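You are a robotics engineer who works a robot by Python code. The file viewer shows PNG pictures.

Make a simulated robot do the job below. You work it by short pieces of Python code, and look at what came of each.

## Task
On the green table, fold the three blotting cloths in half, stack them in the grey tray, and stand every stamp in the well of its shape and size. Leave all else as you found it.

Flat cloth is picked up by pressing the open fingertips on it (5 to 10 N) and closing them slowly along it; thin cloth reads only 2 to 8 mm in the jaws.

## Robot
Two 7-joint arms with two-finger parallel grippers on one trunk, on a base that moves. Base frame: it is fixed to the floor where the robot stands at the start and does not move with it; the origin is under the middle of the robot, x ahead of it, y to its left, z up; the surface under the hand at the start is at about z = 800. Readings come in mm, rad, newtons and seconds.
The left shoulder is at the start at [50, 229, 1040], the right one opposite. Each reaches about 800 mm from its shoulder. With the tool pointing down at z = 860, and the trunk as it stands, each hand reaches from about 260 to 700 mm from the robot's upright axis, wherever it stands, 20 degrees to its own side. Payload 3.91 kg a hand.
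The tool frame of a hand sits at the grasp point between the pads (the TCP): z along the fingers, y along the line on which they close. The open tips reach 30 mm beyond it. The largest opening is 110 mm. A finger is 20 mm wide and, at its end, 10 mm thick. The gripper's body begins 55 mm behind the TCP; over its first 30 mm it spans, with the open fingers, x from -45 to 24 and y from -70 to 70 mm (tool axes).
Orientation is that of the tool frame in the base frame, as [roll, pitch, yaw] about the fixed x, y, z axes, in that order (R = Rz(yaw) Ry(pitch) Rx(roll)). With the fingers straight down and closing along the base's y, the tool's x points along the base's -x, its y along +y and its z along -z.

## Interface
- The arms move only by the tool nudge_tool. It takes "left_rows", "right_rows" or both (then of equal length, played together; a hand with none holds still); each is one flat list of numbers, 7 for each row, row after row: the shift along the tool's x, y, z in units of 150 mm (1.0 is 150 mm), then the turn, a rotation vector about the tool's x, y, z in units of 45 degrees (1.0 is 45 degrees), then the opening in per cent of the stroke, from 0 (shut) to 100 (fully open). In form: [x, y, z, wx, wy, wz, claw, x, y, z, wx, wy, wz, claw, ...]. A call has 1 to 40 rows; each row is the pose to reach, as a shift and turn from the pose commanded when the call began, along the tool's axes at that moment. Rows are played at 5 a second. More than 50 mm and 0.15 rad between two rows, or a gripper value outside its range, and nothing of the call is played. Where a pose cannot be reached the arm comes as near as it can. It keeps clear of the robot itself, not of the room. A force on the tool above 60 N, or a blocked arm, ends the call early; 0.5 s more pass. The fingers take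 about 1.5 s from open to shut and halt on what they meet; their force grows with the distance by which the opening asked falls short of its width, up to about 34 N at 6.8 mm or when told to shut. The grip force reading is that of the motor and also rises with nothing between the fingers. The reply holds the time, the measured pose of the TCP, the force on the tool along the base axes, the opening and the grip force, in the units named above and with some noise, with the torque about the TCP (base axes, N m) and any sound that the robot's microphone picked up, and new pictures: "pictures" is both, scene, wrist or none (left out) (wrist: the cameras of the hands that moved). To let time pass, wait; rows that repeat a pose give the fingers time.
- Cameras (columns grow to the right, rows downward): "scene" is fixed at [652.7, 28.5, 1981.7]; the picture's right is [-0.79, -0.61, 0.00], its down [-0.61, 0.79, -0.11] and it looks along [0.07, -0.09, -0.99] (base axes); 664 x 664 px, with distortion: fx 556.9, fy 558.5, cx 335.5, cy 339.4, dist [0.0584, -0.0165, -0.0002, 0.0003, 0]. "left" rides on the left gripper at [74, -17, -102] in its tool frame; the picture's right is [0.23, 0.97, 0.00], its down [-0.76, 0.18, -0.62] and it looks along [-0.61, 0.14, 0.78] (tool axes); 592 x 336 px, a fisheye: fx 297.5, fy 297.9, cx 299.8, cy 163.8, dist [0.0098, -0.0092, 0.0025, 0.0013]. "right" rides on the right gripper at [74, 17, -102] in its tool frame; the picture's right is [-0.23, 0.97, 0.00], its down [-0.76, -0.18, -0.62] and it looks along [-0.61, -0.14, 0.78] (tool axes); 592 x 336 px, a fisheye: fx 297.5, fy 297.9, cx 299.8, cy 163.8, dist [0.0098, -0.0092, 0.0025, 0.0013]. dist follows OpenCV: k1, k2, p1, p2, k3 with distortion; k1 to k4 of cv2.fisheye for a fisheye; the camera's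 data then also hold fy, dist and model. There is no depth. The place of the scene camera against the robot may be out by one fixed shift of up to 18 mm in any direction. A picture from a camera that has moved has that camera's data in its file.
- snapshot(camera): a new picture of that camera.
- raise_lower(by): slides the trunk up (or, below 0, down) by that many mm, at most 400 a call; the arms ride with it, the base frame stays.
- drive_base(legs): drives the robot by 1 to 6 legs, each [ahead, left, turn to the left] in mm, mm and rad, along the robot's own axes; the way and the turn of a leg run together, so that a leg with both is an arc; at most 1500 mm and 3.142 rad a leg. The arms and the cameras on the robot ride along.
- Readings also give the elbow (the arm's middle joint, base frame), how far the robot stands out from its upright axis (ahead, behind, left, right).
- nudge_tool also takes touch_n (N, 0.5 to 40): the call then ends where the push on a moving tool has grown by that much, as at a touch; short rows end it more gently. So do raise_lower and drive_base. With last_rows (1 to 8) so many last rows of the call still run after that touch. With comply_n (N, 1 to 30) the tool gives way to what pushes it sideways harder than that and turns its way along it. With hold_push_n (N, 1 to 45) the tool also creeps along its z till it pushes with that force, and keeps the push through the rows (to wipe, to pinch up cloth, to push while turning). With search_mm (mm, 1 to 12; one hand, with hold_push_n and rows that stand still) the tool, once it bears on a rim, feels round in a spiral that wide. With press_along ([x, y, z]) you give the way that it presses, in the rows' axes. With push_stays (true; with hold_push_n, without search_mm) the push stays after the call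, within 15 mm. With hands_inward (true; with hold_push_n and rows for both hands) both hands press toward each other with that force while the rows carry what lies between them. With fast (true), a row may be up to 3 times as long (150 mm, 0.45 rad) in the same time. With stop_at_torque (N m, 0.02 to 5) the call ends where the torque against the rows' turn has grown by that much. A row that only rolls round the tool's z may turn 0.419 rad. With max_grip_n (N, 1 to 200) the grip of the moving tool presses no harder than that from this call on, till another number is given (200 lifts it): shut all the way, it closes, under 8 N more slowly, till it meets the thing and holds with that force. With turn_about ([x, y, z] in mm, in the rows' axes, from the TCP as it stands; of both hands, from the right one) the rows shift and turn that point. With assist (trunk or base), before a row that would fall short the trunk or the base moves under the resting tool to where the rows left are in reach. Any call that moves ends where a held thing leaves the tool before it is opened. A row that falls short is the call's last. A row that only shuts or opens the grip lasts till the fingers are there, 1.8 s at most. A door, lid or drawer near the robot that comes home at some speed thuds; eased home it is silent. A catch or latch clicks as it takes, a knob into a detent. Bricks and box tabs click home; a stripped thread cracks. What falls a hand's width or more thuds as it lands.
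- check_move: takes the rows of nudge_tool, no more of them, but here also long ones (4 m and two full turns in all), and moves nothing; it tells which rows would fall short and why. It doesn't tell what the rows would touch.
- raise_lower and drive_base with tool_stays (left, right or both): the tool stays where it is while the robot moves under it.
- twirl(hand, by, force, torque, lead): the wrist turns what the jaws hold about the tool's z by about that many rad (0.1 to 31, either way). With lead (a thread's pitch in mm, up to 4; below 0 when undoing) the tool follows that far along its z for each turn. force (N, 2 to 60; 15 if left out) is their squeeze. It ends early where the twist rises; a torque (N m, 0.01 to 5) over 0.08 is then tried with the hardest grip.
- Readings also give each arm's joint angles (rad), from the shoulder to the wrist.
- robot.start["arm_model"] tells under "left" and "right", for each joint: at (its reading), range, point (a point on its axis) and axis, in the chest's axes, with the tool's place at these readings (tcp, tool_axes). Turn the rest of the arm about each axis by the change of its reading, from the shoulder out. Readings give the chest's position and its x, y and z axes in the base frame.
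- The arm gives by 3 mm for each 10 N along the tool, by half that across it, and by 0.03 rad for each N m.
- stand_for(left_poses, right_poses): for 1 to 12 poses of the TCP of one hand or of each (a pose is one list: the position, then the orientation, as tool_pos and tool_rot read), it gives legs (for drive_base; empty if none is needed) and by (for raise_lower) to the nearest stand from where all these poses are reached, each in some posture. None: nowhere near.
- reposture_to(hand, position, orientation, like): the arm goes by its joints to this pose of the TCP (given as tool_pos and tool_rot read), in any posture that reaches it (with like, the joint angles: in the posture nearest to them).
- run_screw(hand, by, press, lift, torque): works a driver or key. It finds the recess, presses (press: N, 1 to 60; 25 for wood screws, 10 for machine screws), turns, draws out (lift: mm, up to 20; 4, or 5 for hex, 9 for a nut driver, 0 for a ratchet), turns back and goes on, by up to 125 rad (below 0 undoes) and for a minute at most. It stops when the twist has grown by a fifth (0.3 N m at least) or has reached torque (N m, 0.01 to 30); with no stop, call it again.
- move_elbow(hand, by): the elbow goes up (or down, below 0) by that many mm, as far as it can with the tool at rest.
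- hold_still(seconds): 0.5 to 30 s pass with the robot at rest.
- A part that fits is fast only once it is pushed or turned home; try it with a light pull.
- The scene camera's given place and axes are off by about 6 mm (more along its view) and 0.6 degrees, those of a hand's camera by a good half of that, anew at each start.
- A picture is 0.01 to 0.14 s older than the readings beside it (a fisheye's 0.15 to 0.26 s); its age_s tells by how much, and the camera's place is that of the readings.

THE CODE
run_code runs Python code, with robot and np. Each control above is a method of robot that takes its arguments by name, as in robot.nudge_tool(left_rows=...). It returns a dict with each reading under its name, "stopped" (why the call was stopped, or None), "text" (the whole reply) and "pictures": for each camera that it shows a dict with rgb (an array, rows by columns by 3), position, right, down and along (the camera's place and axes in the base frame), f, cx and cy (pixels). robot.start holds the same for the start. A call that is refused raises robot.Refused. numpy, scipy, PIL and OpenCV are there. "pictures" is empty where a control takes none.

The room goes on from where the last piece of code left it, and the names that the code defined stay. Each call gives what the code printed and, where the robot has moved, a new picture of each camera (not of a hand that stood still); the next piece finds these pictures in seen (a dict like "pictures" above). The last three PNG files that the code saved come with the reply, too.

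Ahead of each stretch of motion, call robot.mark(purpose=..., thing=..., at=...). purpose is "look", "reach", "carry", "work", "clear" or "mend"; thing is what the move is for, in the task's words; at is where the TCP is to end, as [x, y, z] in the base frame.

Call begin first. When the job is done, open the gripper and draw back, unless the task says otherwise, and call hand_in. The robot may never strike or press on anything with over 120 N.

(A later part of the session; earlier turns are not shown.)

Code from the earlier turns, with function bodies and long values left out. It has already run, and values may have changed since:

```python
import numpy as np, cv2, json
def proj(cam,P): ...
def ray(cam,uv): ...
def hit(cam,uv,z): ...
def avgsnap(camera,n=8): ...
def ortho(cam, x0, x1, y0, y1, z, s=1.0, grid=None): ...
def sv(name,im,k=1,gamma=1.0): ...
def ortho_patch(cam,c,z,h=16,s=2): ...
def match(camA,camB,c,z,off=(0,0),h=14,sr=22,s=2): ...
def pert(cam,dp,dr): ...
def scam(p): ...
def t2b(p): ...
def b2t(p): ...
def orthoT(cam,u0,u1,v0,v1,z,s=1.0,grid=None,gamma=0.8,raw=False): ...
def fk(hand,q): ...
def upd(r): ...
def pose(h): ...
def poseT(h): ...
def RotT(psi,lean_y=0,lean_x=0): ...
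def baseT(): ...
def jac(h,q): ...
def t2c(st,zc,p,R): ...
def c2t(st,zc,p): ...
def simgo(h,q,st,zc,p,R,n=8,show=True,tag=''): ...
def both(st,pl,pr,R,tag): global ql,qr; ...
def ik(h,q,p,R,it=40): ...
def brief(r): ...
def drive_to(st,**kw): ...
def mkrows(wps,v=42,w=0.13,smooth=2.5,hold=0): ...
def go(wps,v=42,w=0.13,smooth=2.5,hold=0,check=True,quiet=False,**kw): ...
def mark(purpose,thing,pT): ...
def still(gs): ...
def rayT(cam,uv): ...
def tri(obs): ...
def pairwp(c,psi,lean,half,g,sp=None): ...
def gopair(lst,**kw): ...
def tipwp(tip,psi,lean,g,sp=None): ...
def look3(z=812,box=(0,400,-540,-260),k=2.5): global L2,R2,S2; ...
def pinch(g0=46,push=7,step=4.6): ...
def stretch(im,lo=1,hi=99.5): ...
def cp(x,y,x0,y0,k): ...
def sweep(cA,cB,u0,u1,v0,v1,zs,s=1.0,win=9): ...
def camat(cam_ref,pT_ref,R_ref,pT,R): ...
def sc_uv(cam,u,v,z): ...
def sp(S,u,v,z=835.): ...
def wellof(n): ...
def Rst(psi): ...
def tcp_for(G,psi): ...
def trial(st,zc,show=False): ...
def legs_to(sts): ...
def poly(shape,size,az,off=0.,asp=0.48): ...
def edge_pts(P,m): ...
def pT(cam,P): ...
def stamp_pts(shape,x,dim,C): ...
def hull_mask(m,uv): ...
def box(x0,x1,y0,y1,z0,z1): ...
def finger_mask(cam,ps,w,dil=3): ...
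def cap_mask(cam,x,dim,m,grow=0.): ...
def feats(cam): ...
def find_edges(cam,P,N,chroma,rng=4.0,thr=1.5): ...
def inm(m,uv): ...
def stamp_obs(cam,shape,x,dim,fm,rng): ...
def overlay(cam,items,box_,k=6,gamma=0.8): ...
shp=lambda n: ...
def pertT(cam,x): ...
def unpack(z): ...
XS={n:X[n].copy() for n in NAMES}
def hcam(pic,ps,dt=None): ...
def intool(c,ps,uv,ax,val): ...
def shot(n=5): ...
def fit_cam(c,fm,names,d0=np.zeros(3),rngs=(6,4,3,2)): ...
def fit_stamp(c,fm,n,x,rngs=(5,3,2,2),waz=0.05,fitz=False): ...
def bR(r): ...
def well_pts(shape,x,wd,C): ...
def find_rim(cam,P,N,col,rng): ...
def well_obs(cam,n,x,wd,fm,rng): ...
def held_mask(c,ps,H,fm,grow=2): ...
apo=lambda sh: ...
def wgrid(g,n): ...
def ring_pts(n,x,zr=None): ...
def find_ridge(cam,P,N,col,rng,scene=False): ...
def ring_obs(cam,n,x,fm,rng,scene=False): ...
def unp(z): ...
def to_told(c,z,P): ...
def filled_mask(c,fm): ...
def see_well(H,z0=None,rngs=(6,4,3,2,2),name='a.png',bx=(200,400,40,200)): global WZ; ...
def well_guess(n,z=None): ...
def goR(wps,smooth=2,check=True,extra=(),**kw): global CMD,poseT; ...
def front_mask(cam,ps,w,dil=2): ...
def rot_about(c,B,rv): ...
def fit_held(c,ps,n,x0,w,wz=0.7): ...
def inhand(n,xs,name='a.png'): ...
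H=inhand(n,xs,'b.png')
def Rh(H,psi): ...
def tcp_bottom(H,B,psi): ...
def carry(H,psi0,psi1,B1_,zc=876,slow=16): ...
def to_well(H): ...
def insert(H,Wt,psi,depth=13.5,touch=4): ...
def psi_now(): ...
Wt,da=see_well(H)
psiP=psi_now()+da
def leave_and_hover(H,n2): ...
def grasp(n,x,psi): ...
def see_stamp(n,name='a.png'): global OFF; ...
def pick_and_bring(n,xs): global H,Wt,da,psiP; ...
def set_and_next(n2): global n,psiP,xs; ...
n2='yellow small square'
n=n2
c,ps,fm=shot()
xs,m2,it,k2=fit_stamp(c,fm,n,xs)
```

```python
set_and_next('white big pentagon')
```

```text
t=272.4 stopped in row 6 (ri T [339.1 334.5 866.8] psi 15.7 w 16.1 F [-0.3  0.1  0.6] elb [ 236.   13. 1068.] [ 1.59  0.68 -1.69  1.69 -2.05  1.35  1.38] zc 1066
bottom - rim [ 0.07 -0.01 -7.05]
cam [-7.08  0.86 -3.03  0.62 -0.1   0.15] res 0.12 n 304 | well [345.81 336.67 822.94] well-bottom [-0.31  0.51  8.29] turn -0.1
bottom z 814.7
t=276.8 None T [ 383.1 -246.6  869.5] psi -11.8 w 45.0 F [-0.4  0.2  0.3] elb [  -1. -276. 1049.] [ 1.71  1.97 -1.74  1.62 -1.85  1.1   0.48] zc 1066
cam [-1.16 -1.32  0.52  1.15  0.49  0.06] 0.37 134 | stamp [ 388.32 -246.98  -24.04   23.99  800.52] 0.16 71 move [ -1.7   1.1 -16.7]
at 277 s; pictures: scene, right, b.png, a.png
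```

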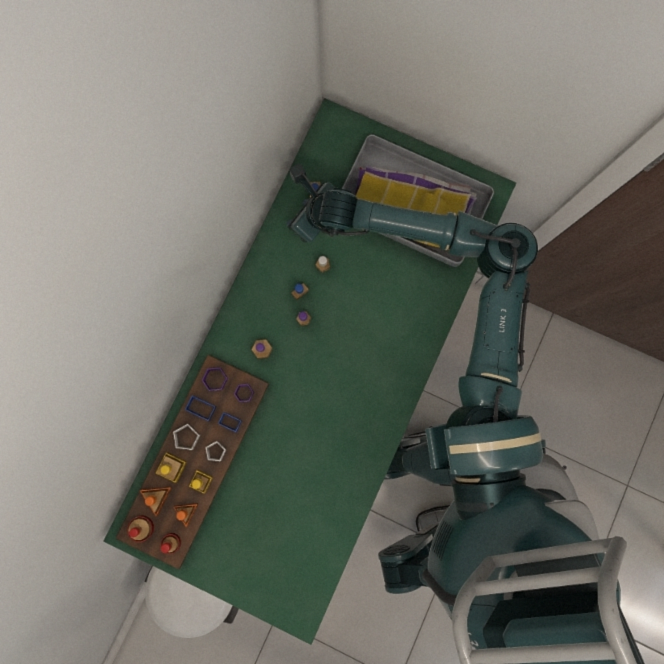

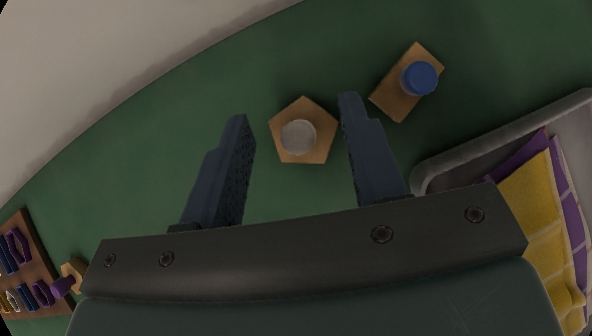

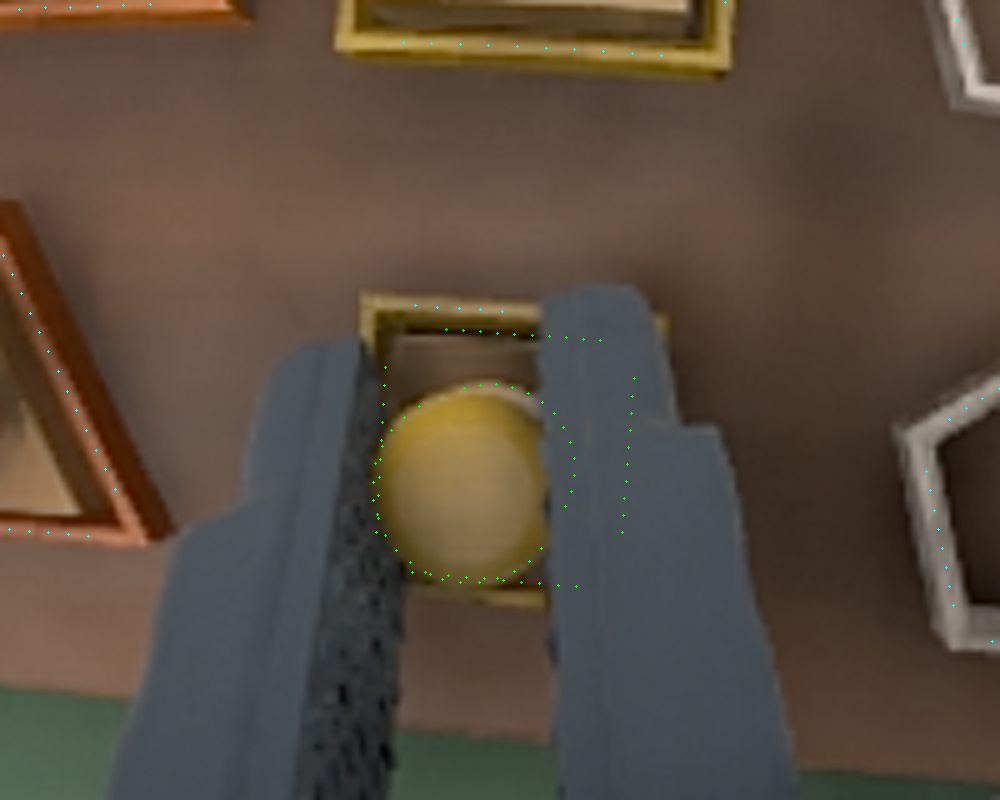

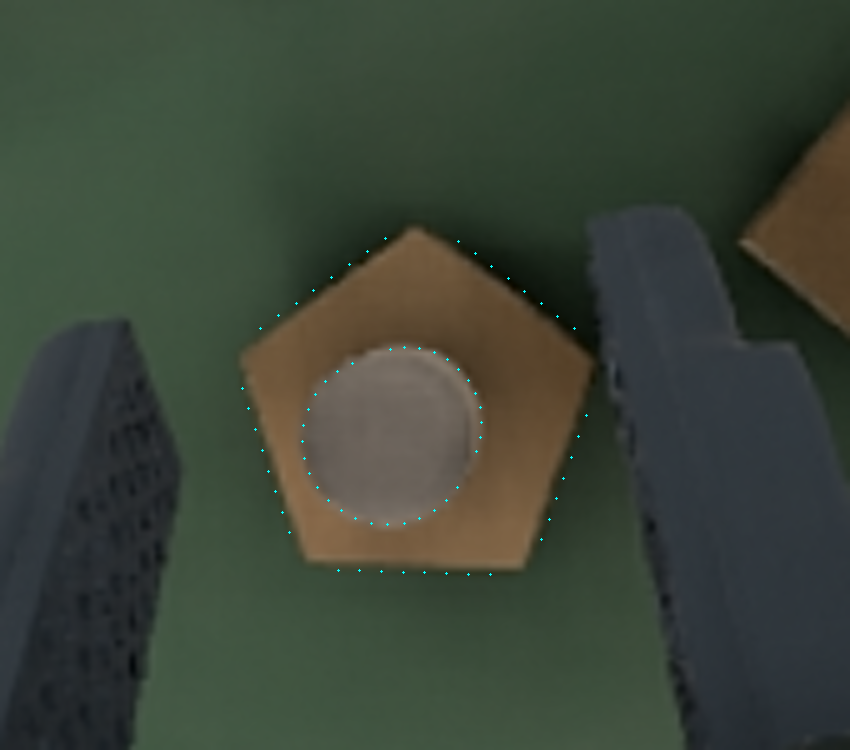

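```python
pick_and_bring(n,xs)
```

```text
t=278.7 None T [ 381.3 -245.7  853.3] psi -12.1 w 16.3 F [-0.2 -0.1  0.4] elb [  -1. -276. 1049.] [ 1.7   1.97 -1.78  1.62 -1.86  1.04  0.52] zc 1066
cam [-1.14 -0.79 -4.68  0.58 -0.06 -0.05] 0.48 73
held [ 387.12 -246.92  -24.     23.99  800.78] pitch -0.7 0.2 (26.6, 34, array([-0.46,  0.32])) bottom in tool [-19.46   0.02  49.14] w 16.3
t=282.7 None T [409.4 268.3 882.8] psi 12.2 w 16.3 F [-0.2  0.2 -0.3] elb [ 230.  -36. 1070.] [ 1.6   0.84 -1.66  1.6  -2.02  1.3   1.2 ] zc 1065
cam [-6.52  1.16 -2.18  0.86 -0.11  0.2 ] res 0.06 n 179 | well [413.55 269.67 822.04] well-bottom [-2.27  0.12 -8.32] turn -0.2
at 283 s; pictures: scene, right, b.png, a.png
```

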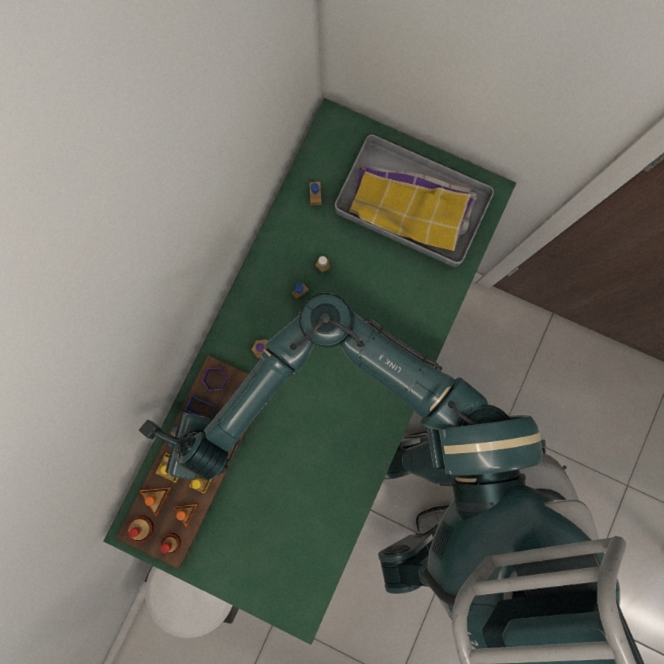

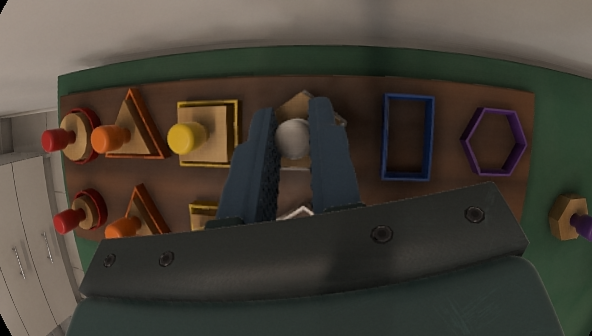

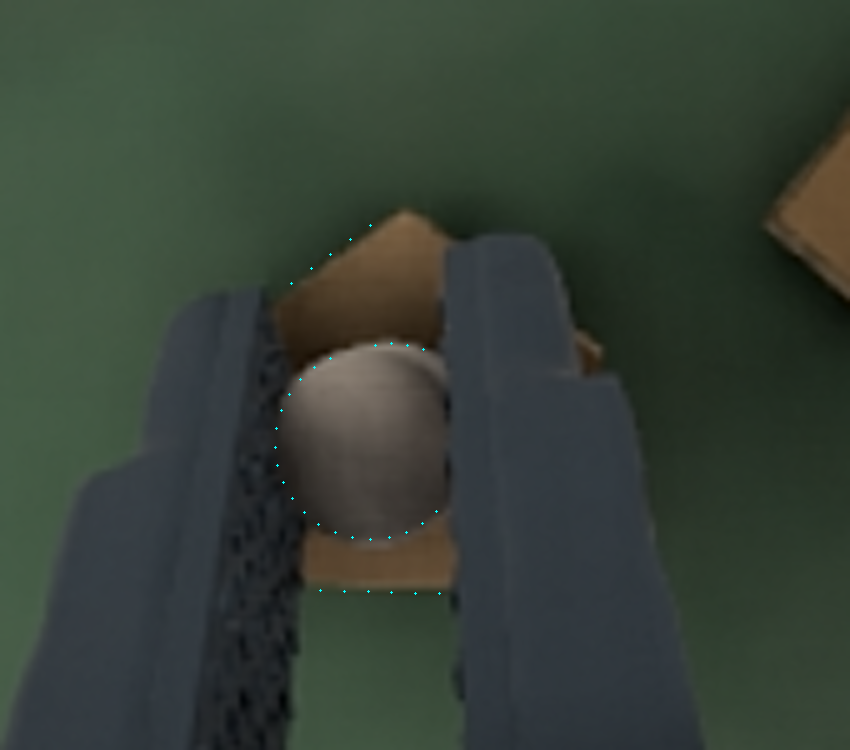

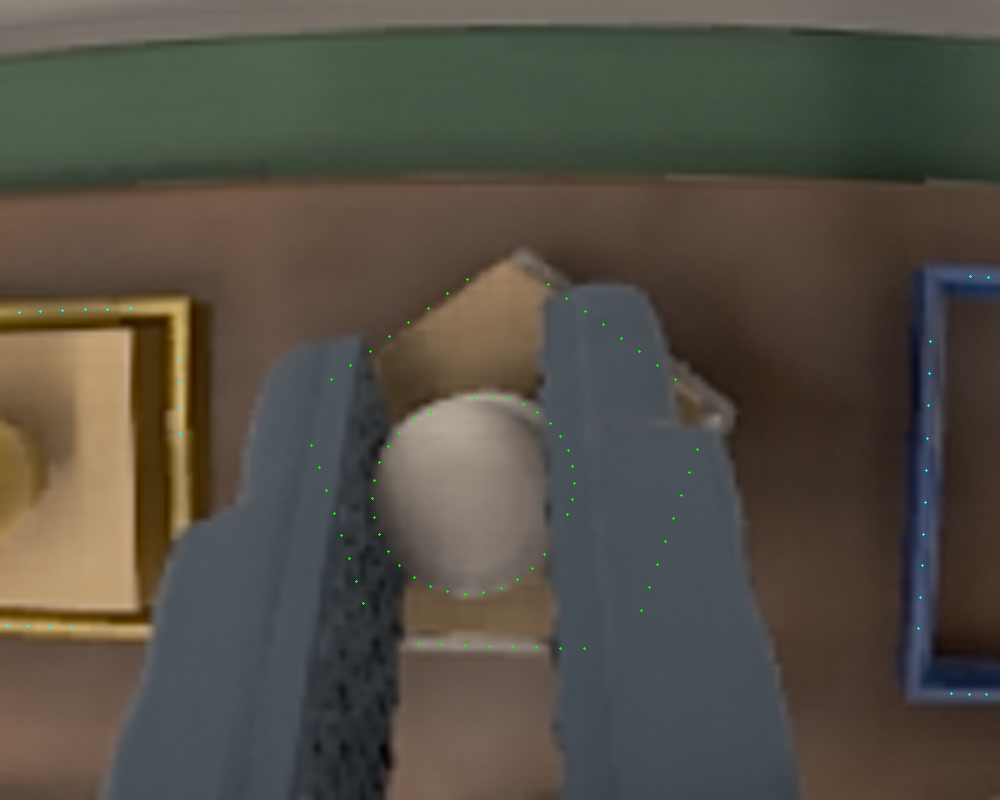

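```python
WOFF=np.array([6.5,-2.6,2.6])
set_and_next('white small pentagon')
```

```text
t=284.5 stopped in row 6 (ri T [407.5 268.7 865.9] psi 11.7 w 16.3 F [-0.5  0.2  0.6] elb [ 231.  -35. 1062.] [ 1.57  0.83 -1.67  1.6  -2.05  1.28  1.23] zc 1065
bottom - rim [ 0.33  0.27 -8.87]
cam [-6.1   0.98 -2.97  0.81 -0.03  0.24] res 0.06 n 178 | well [413.28 270.09 822.82] well-bottom [-0.6   0.15  9.37] turn 0.2
bottom z 813.5
t=288.4 None T [ 303.3 -181.3  869. ] psi -15.1 w 46.7 F [-0.8  0.3  0.4] elb [ -56. -284. 1045.] [ 1.68  2.15 -1.72  2.07 -2.    1.2   0.83] zc 1065
cam [-1.85 -1.1   1.28  0.41  0.02  0.13] 0.3 145 | stamp [ 309.35 -180.91   33.92   17.58  800.19] 0.19 60 move [ -0.7   2.2 -16.6]
at 288 s; pictures: scene, right, b.png, a.png
```

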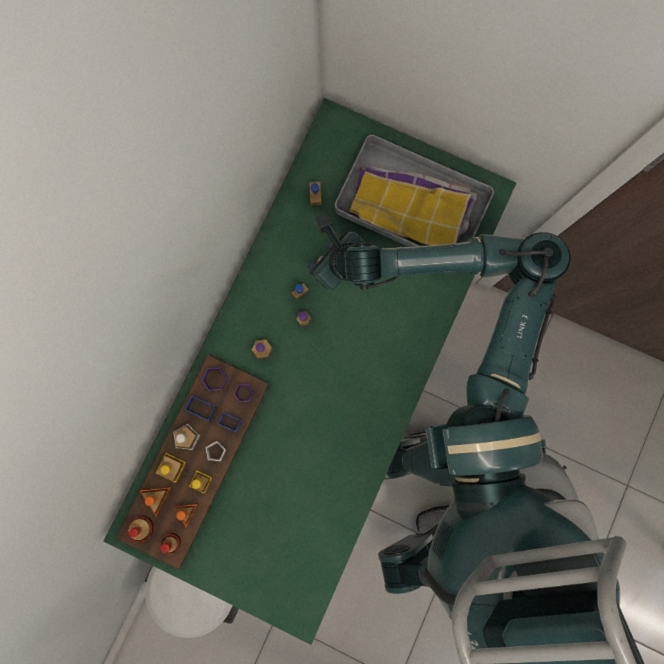

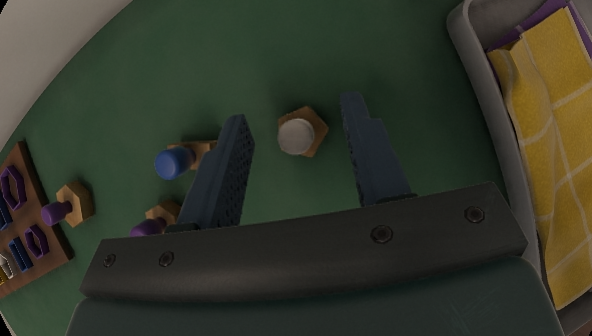

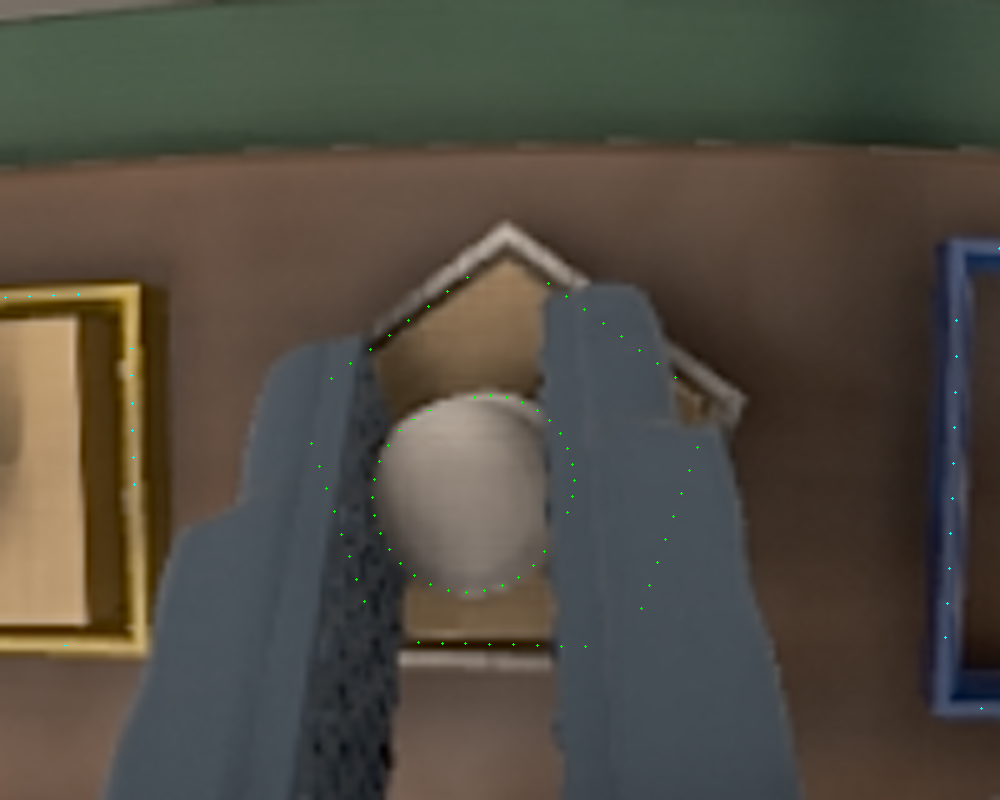

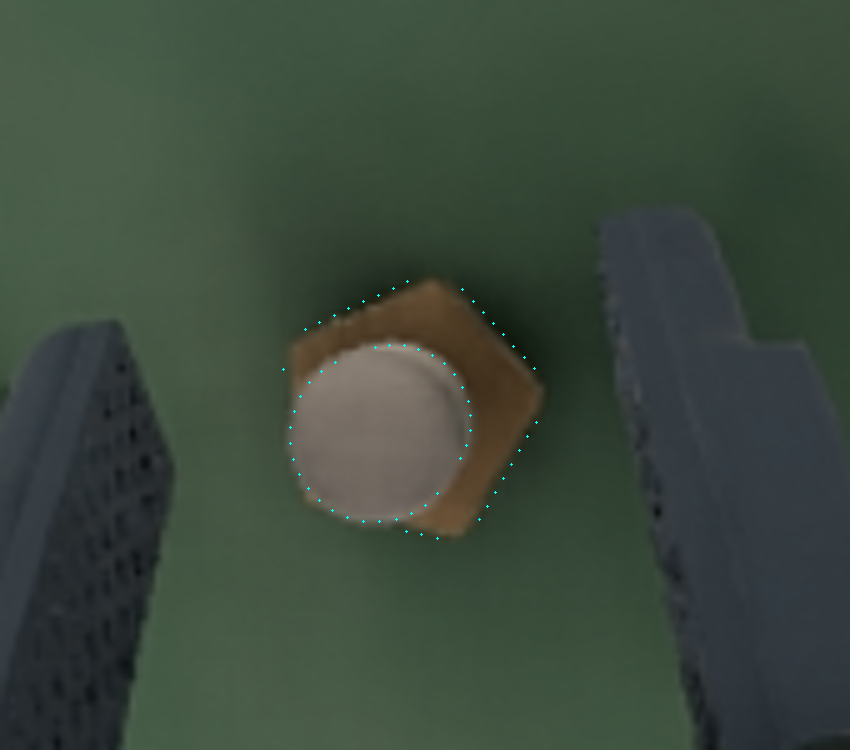

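```python
pick_and_bring(n,xs)
```

```text
t=290.3 None T [ 302.6 -179.   853. ] psi -14.9 w 16.3 F [-0.1 -0.1  0.2] elb [ -53. -284. 1047.] [ 1.66  2.14 -1.77  2.07 -2.04  1.16  0.86] zc 1065
cam [-1.96 -0.72  0.19  0.36  0.23  0.05] 0.33 113
held [ 309.24 -181.09   35.44   17.58  800.85] pitch -0.7 0.29 (20.7, 32, array([-0.67,  0.96])) bottom in tool [-18.13   0.15  49.39] w 16.3
t=294.0 None T [337.9 267.  883.1] psi 21.7 w 16.3 F [-0.5  0.2  0.1] elb [ 223.  -63. 1064.] [ 1.56  0.93 -1.61  1.89 -2.06  1.35  1.23] zc 1067
cam [-6.43  0.21 -2.89  0.92 -0.08  0.22] res 0.07 n 299 | well [345.32 270.39 822.76] well-bottom [ 0.1   1.25 -8.28] turn 0.1
at 294 s; pictures: scene, right, b.png, a.png
```

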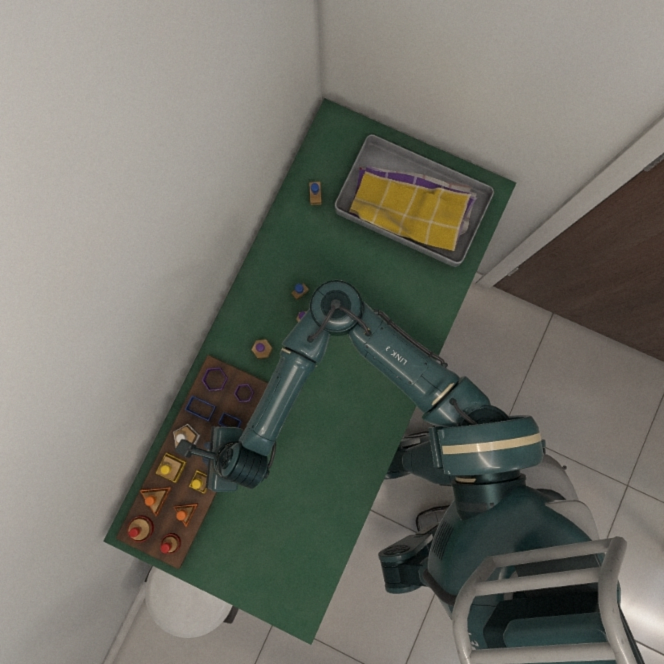

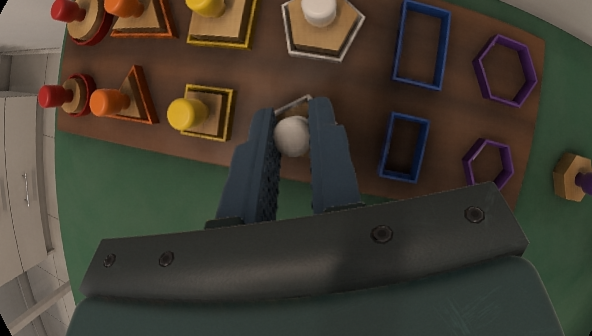

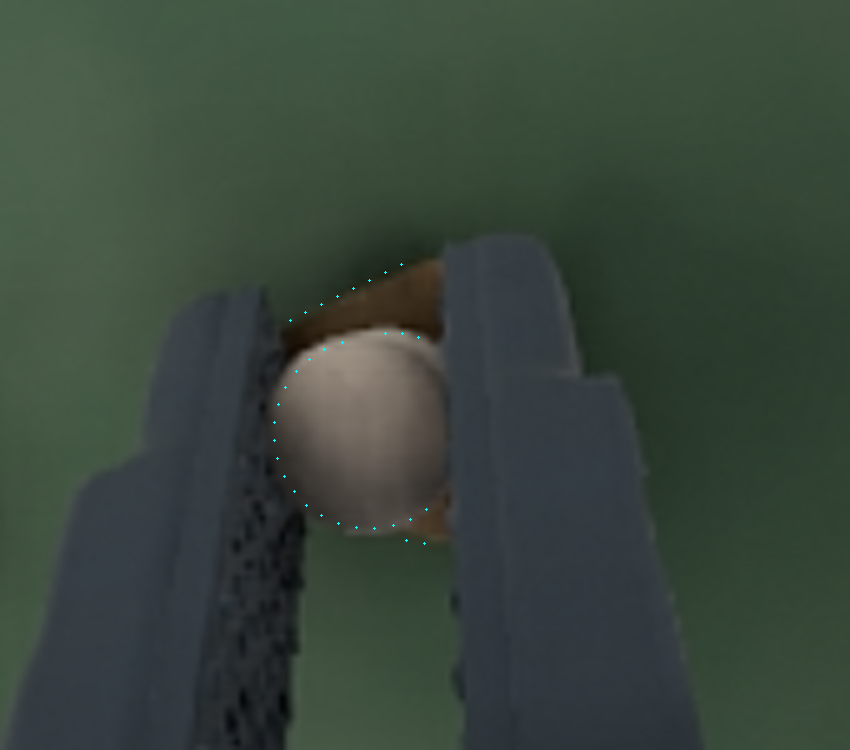

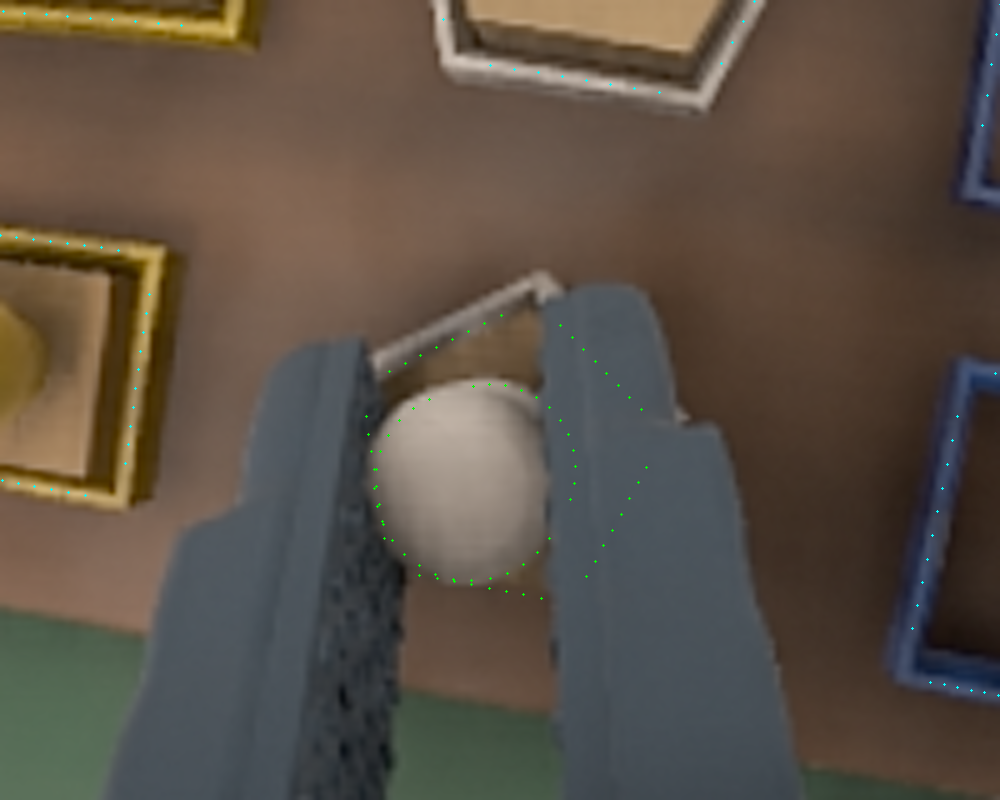

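```python
H['az']-=1.1; da+=1.1
XS['blue big rectangle'][3]=23.6
set_and_next('blue big rectangle')
```

```text
t=295.9 stopped in row 6 (ri T [338.7 267.6 865. ] psi 22.8 w 16.3 F [-0.4 -0.1  0.5] elb [ 223.  -64. 1056.] [ 1.52  0.93 -1.62  1.89 -2.09  1.3   1.21] zc 1067
bottom - rim [ 0.48 -0.15 -9.74]
cam [-6.49  0.06 -2.99  1.02 -0.12  0.2 ] res 0.07 n 268 | well [345.34 270.54 822.85] well-bottom [-0.46  0.3   9.91] turn -0.0
bottom z 812.9
t=300.3 None T [ 388.6 -315.3  867.8] psi -29.8 w 45.2 F [-0.3  0.1  0.1] elb [  12. -273. 1061.] [ 1.6   1.93 -1.68  1.42 -1.86  1.09  0.67] zc 1066
cam [ 0.28  1.06  0.53  0.06  0.02 -0.03] 0.17 72 | stamp [ 390.52 -318.46  -61.9    23.6   800.3 ] 0.17 66 move [ -4.2   0.4 -15.3]
at 300 s; pictures: scene, right, b.png, a.png
```

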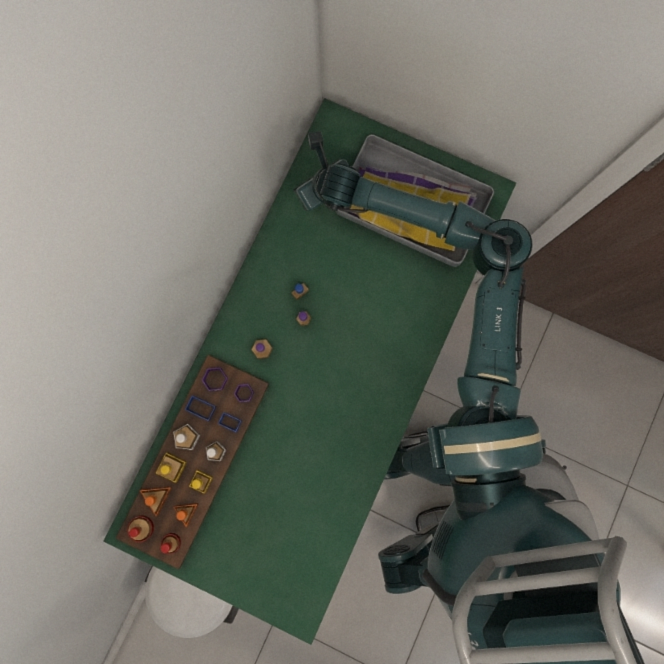

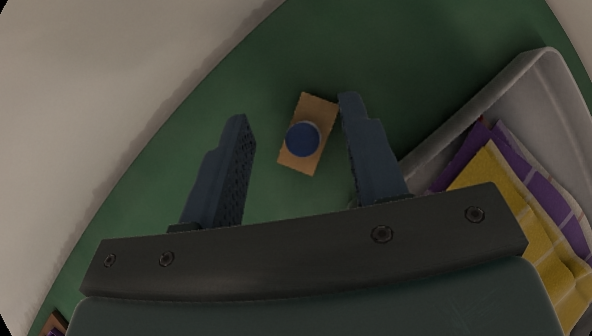

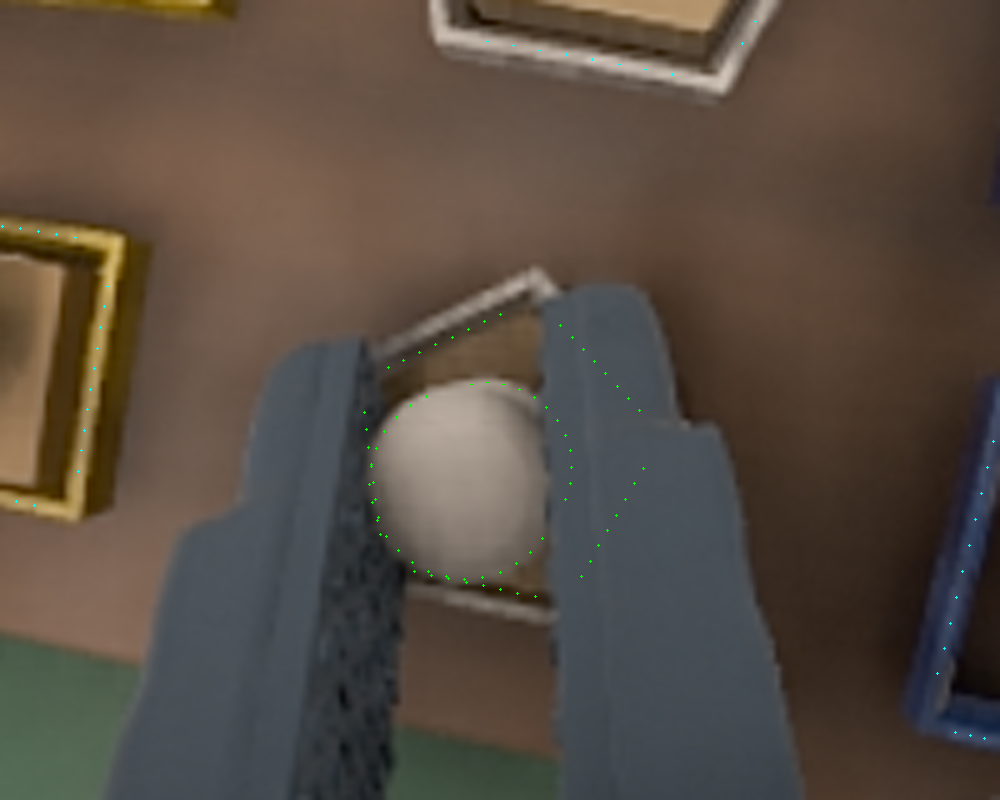

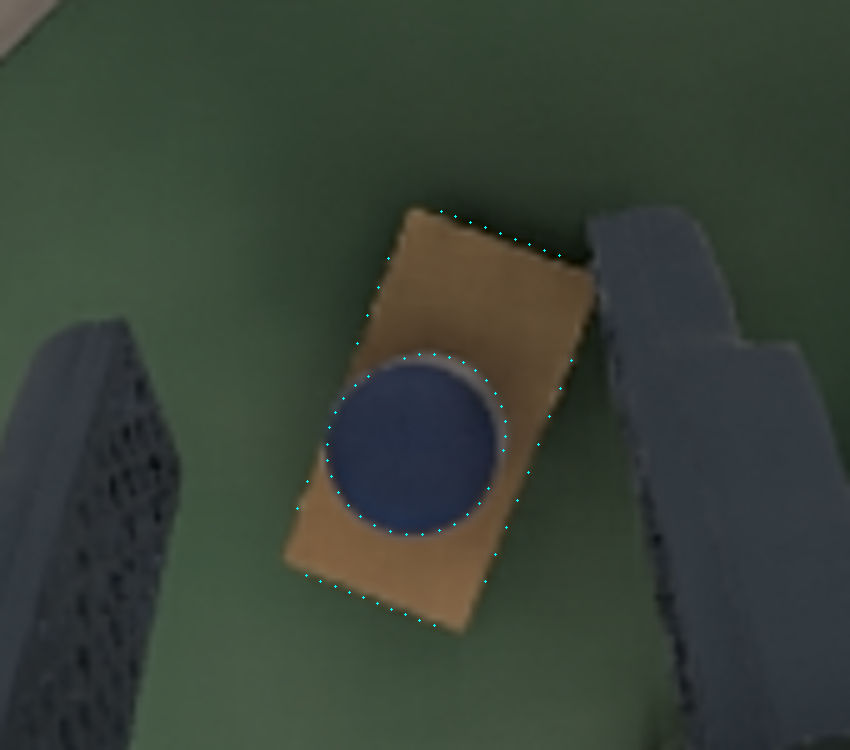

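```python
pick_and_bring(n,xs)
```

```text
t=302.0 None T [ 384.6 -314.5  852. ] psi -29.8 w 16.1 F [-0.5 -0.1  0.5] elb [  10. -273. 1062.] [ 1.58  1.93 -1.72  1.44 -1.86  1.04  0.7 ] zc 1066
cam [0.28 1.06 0.53 0.   0.   0.  ] 0.0 6
held [ 391.82 -318.31  -61.49   23.6   802.81] pitch -0.9 0.14 (32.0, 41, array([-0.08,  0.4 ])) bottom in tool [-15.8   -0.14  47.3 ] w 16.1
t=305.9 None T [407.5 199.  879.7] psi 31.8 w 16.1 F [-0.4  0.6 -0.1] elb [ 200. -121. 1058.] [ 1.52  1.13 -1.57  1.75 -1.93  1.13  0.72] zc 1067
cam [-5.51  1.03 -1.95  0.79  0.09  0.16] res 0.05 n 150 | well [413.03 203.68 821.82] well-bottom [-2.13 -0.22 -8.85] turn -0.0
at 306 s; pictures: scene, right, b.png, a.png
```

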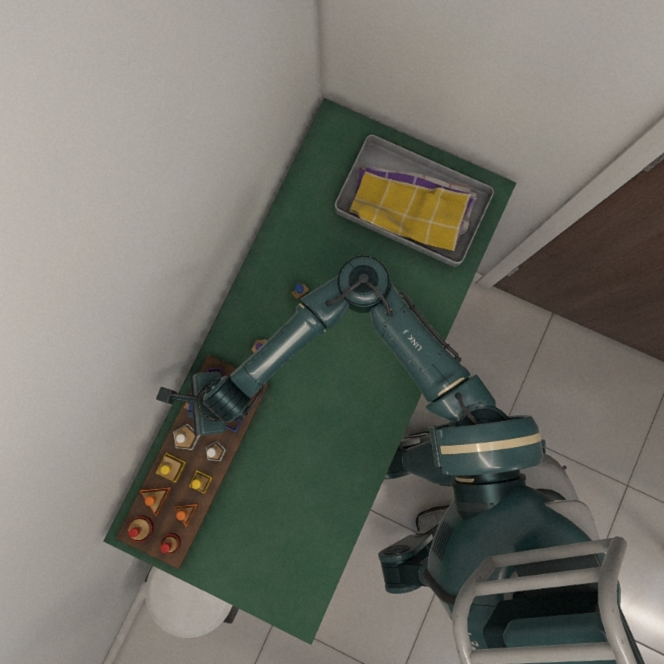

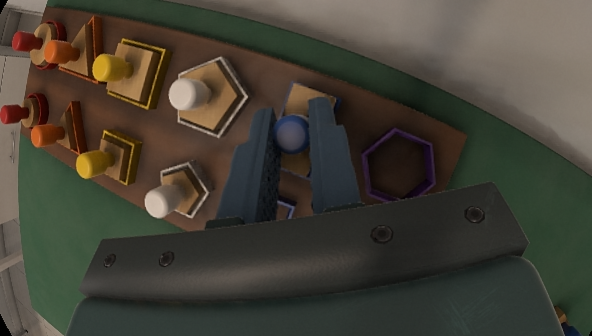

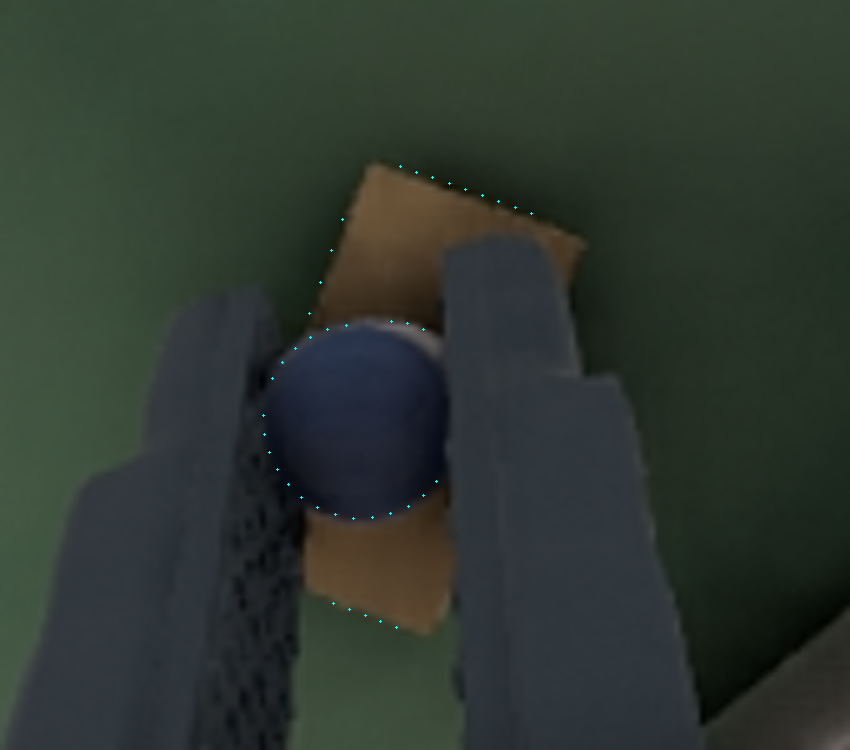

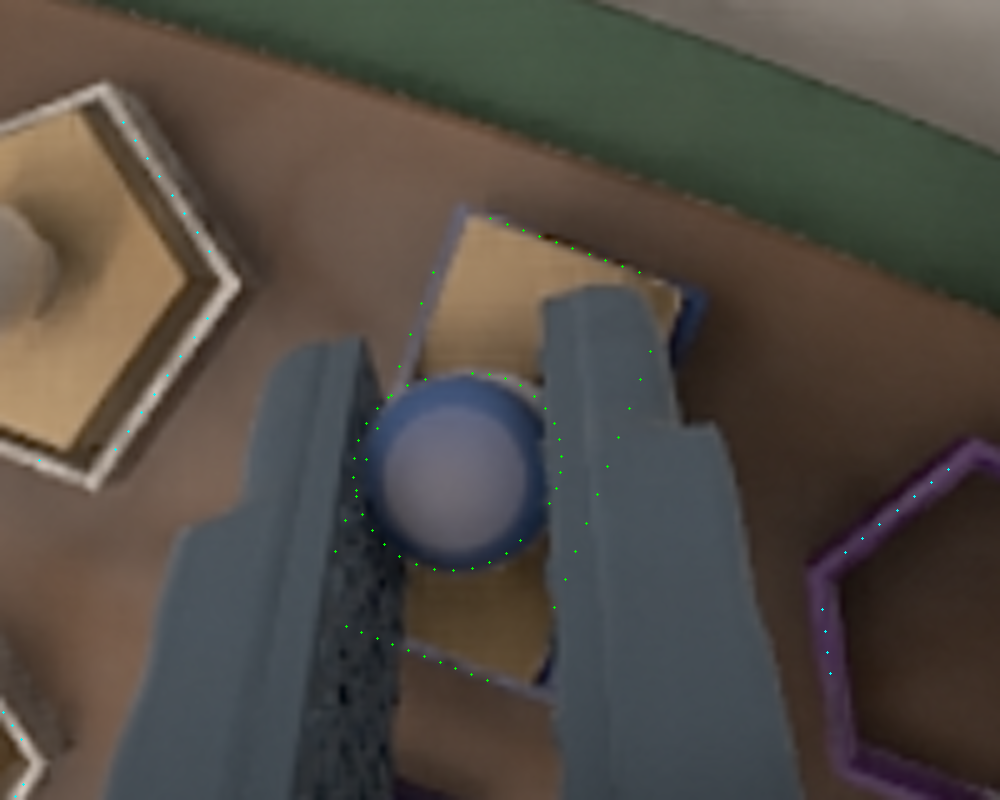

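```python
H['b'][1]=0.35; WOFF=np.array([5.6,-2.2,2.6])
set_and_next('blue small rectangle')
```

```text
t=307.7 stopped in row 6 (ri T [406.1 198.9 863.7] psi 31.7 w 16.1 F [-0.2  0.   0.6] elb [ 200. -120. 1053.] [ 1.48  1.12 -1.57  1.74 -1.95  1.11  0.73] zc 1067
bottom - rim [ 0.71 -0.38 -7.58]
cam [-5.29  0.77 -2.52  0.94  0.12  0.15] res 0.06 n 144 | well [412.83 203.81 822.36] well-bottom [-0.9   0.5   7.73] turn 0.0
bottom z 814.6
t=311.0 None T [ 324.1 -112.3  868.1] psi 34.8 w 46.7 F [-0.2  0.2  0.1] elb [ -24. -281. 1066.] [ 1.56  2.04 -1.66  1.94 -1.52  0.99 -0.16] zc 1066
cam [-3.01  0.72  1.93  0.15  0.03  0.09] 0.31 134 | stamp [ 330.2  -107.38   65.68   17.43  799.85] 0.29 63 move [  0.4   0.9 -16. ]
at 311 s; pictures: scene, right, b.png, a.png
```

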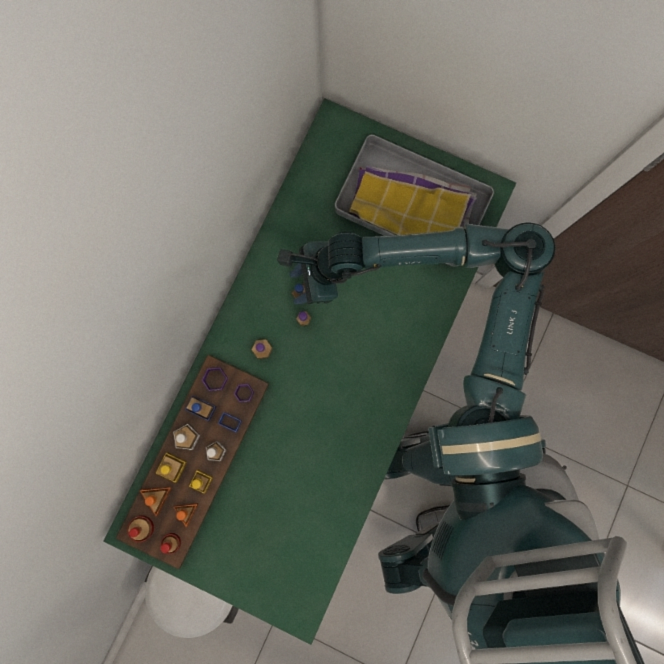

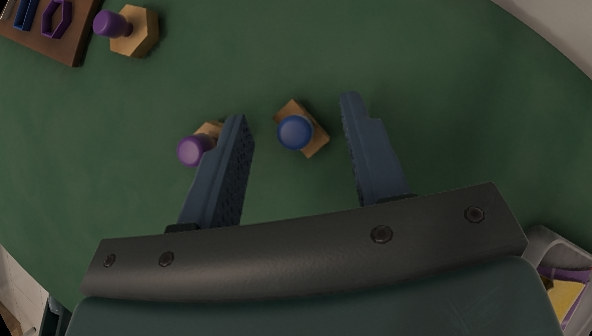

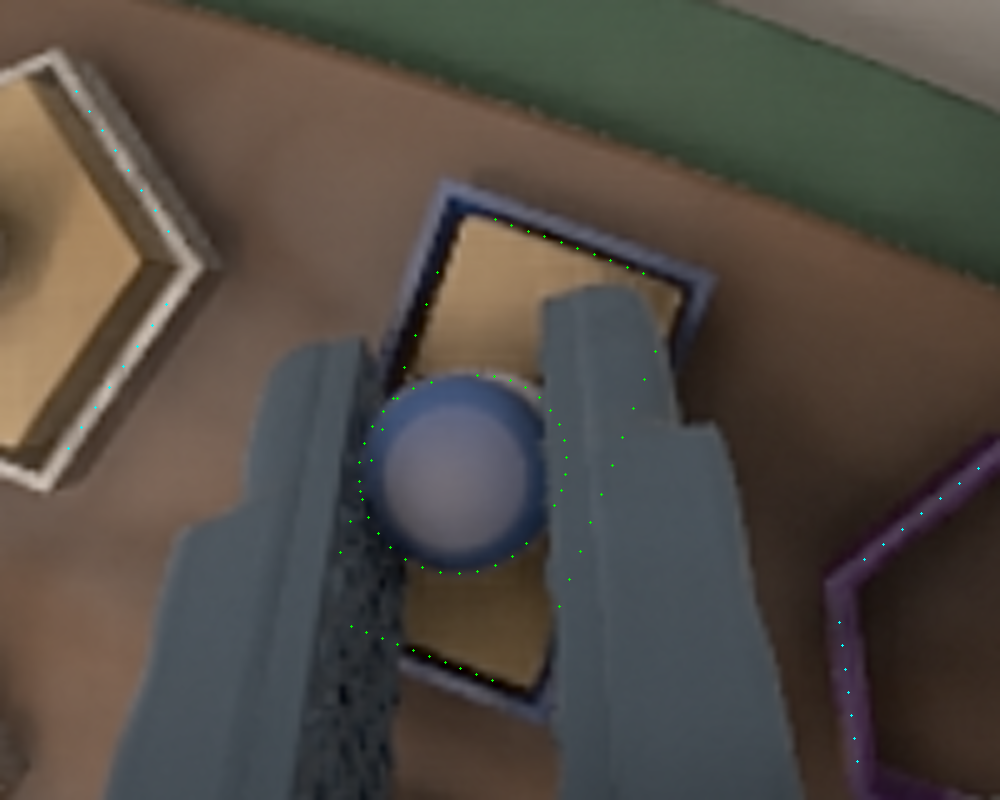

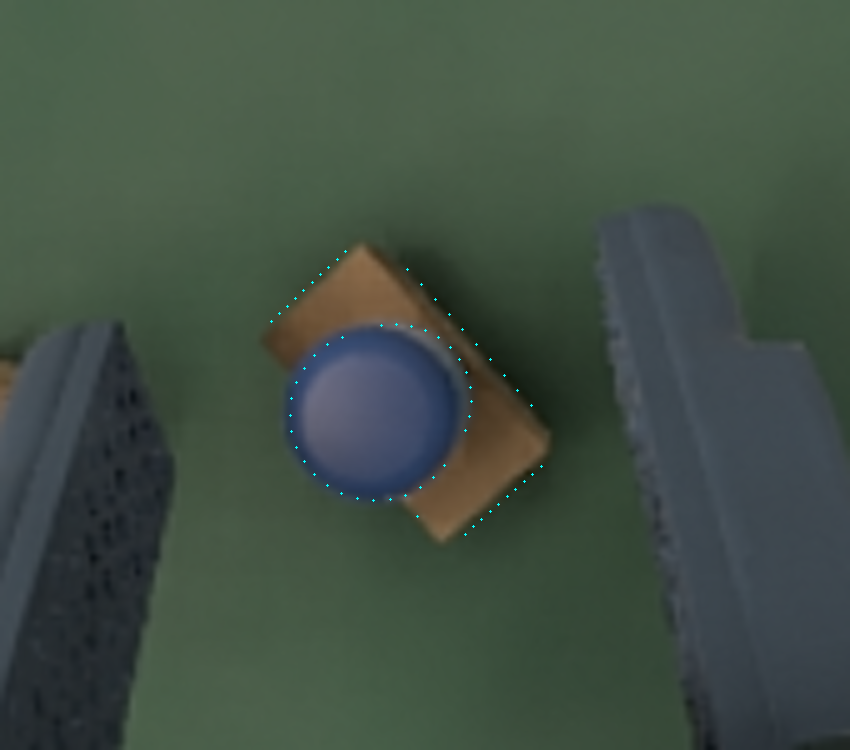

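```python
pick_and_bring(n,xs)
```

```text
t=312.9 None T [ 324.2 -111.1  852.6] psi 34.8 w 16.3 F [-0.2 -0.2  0.9] elb [ -22. -280. 1067.] [ 1.54  2.04 -1.7   1.94 -1.54  0.94 -0.16] zc 1066
cam [-2.34  0.87  0.47  0.03  0.17  0.43] 0.22 77
held [ 330.09 -108.11   65.5    17.43  799.5 ] pitch -3.1 0.39 (19.3, 32, array([-0.32, -1.09])) bottom in tool [-19.2    0.96  49.93] w 16.3
t=316.4 None T [337.2 209.  884. ] psi -30.6 w 16.3 F [-0.4  0.5  0.2] elb [ 229.  -40. 1043.] [ 1.45  0.85 -1.49  1.84 -2.13  1.85  2.02] zc 1067
cam [-5.21  1.99 -1.1   0.13  0.39  1.08] res 0.08 n 146 | well [345.28 203.65 821.11] well-bottom [  0.39   0.42 -10.26] turn -0.5
at 316 s; pictures: scene, right, b.png, a.png
```

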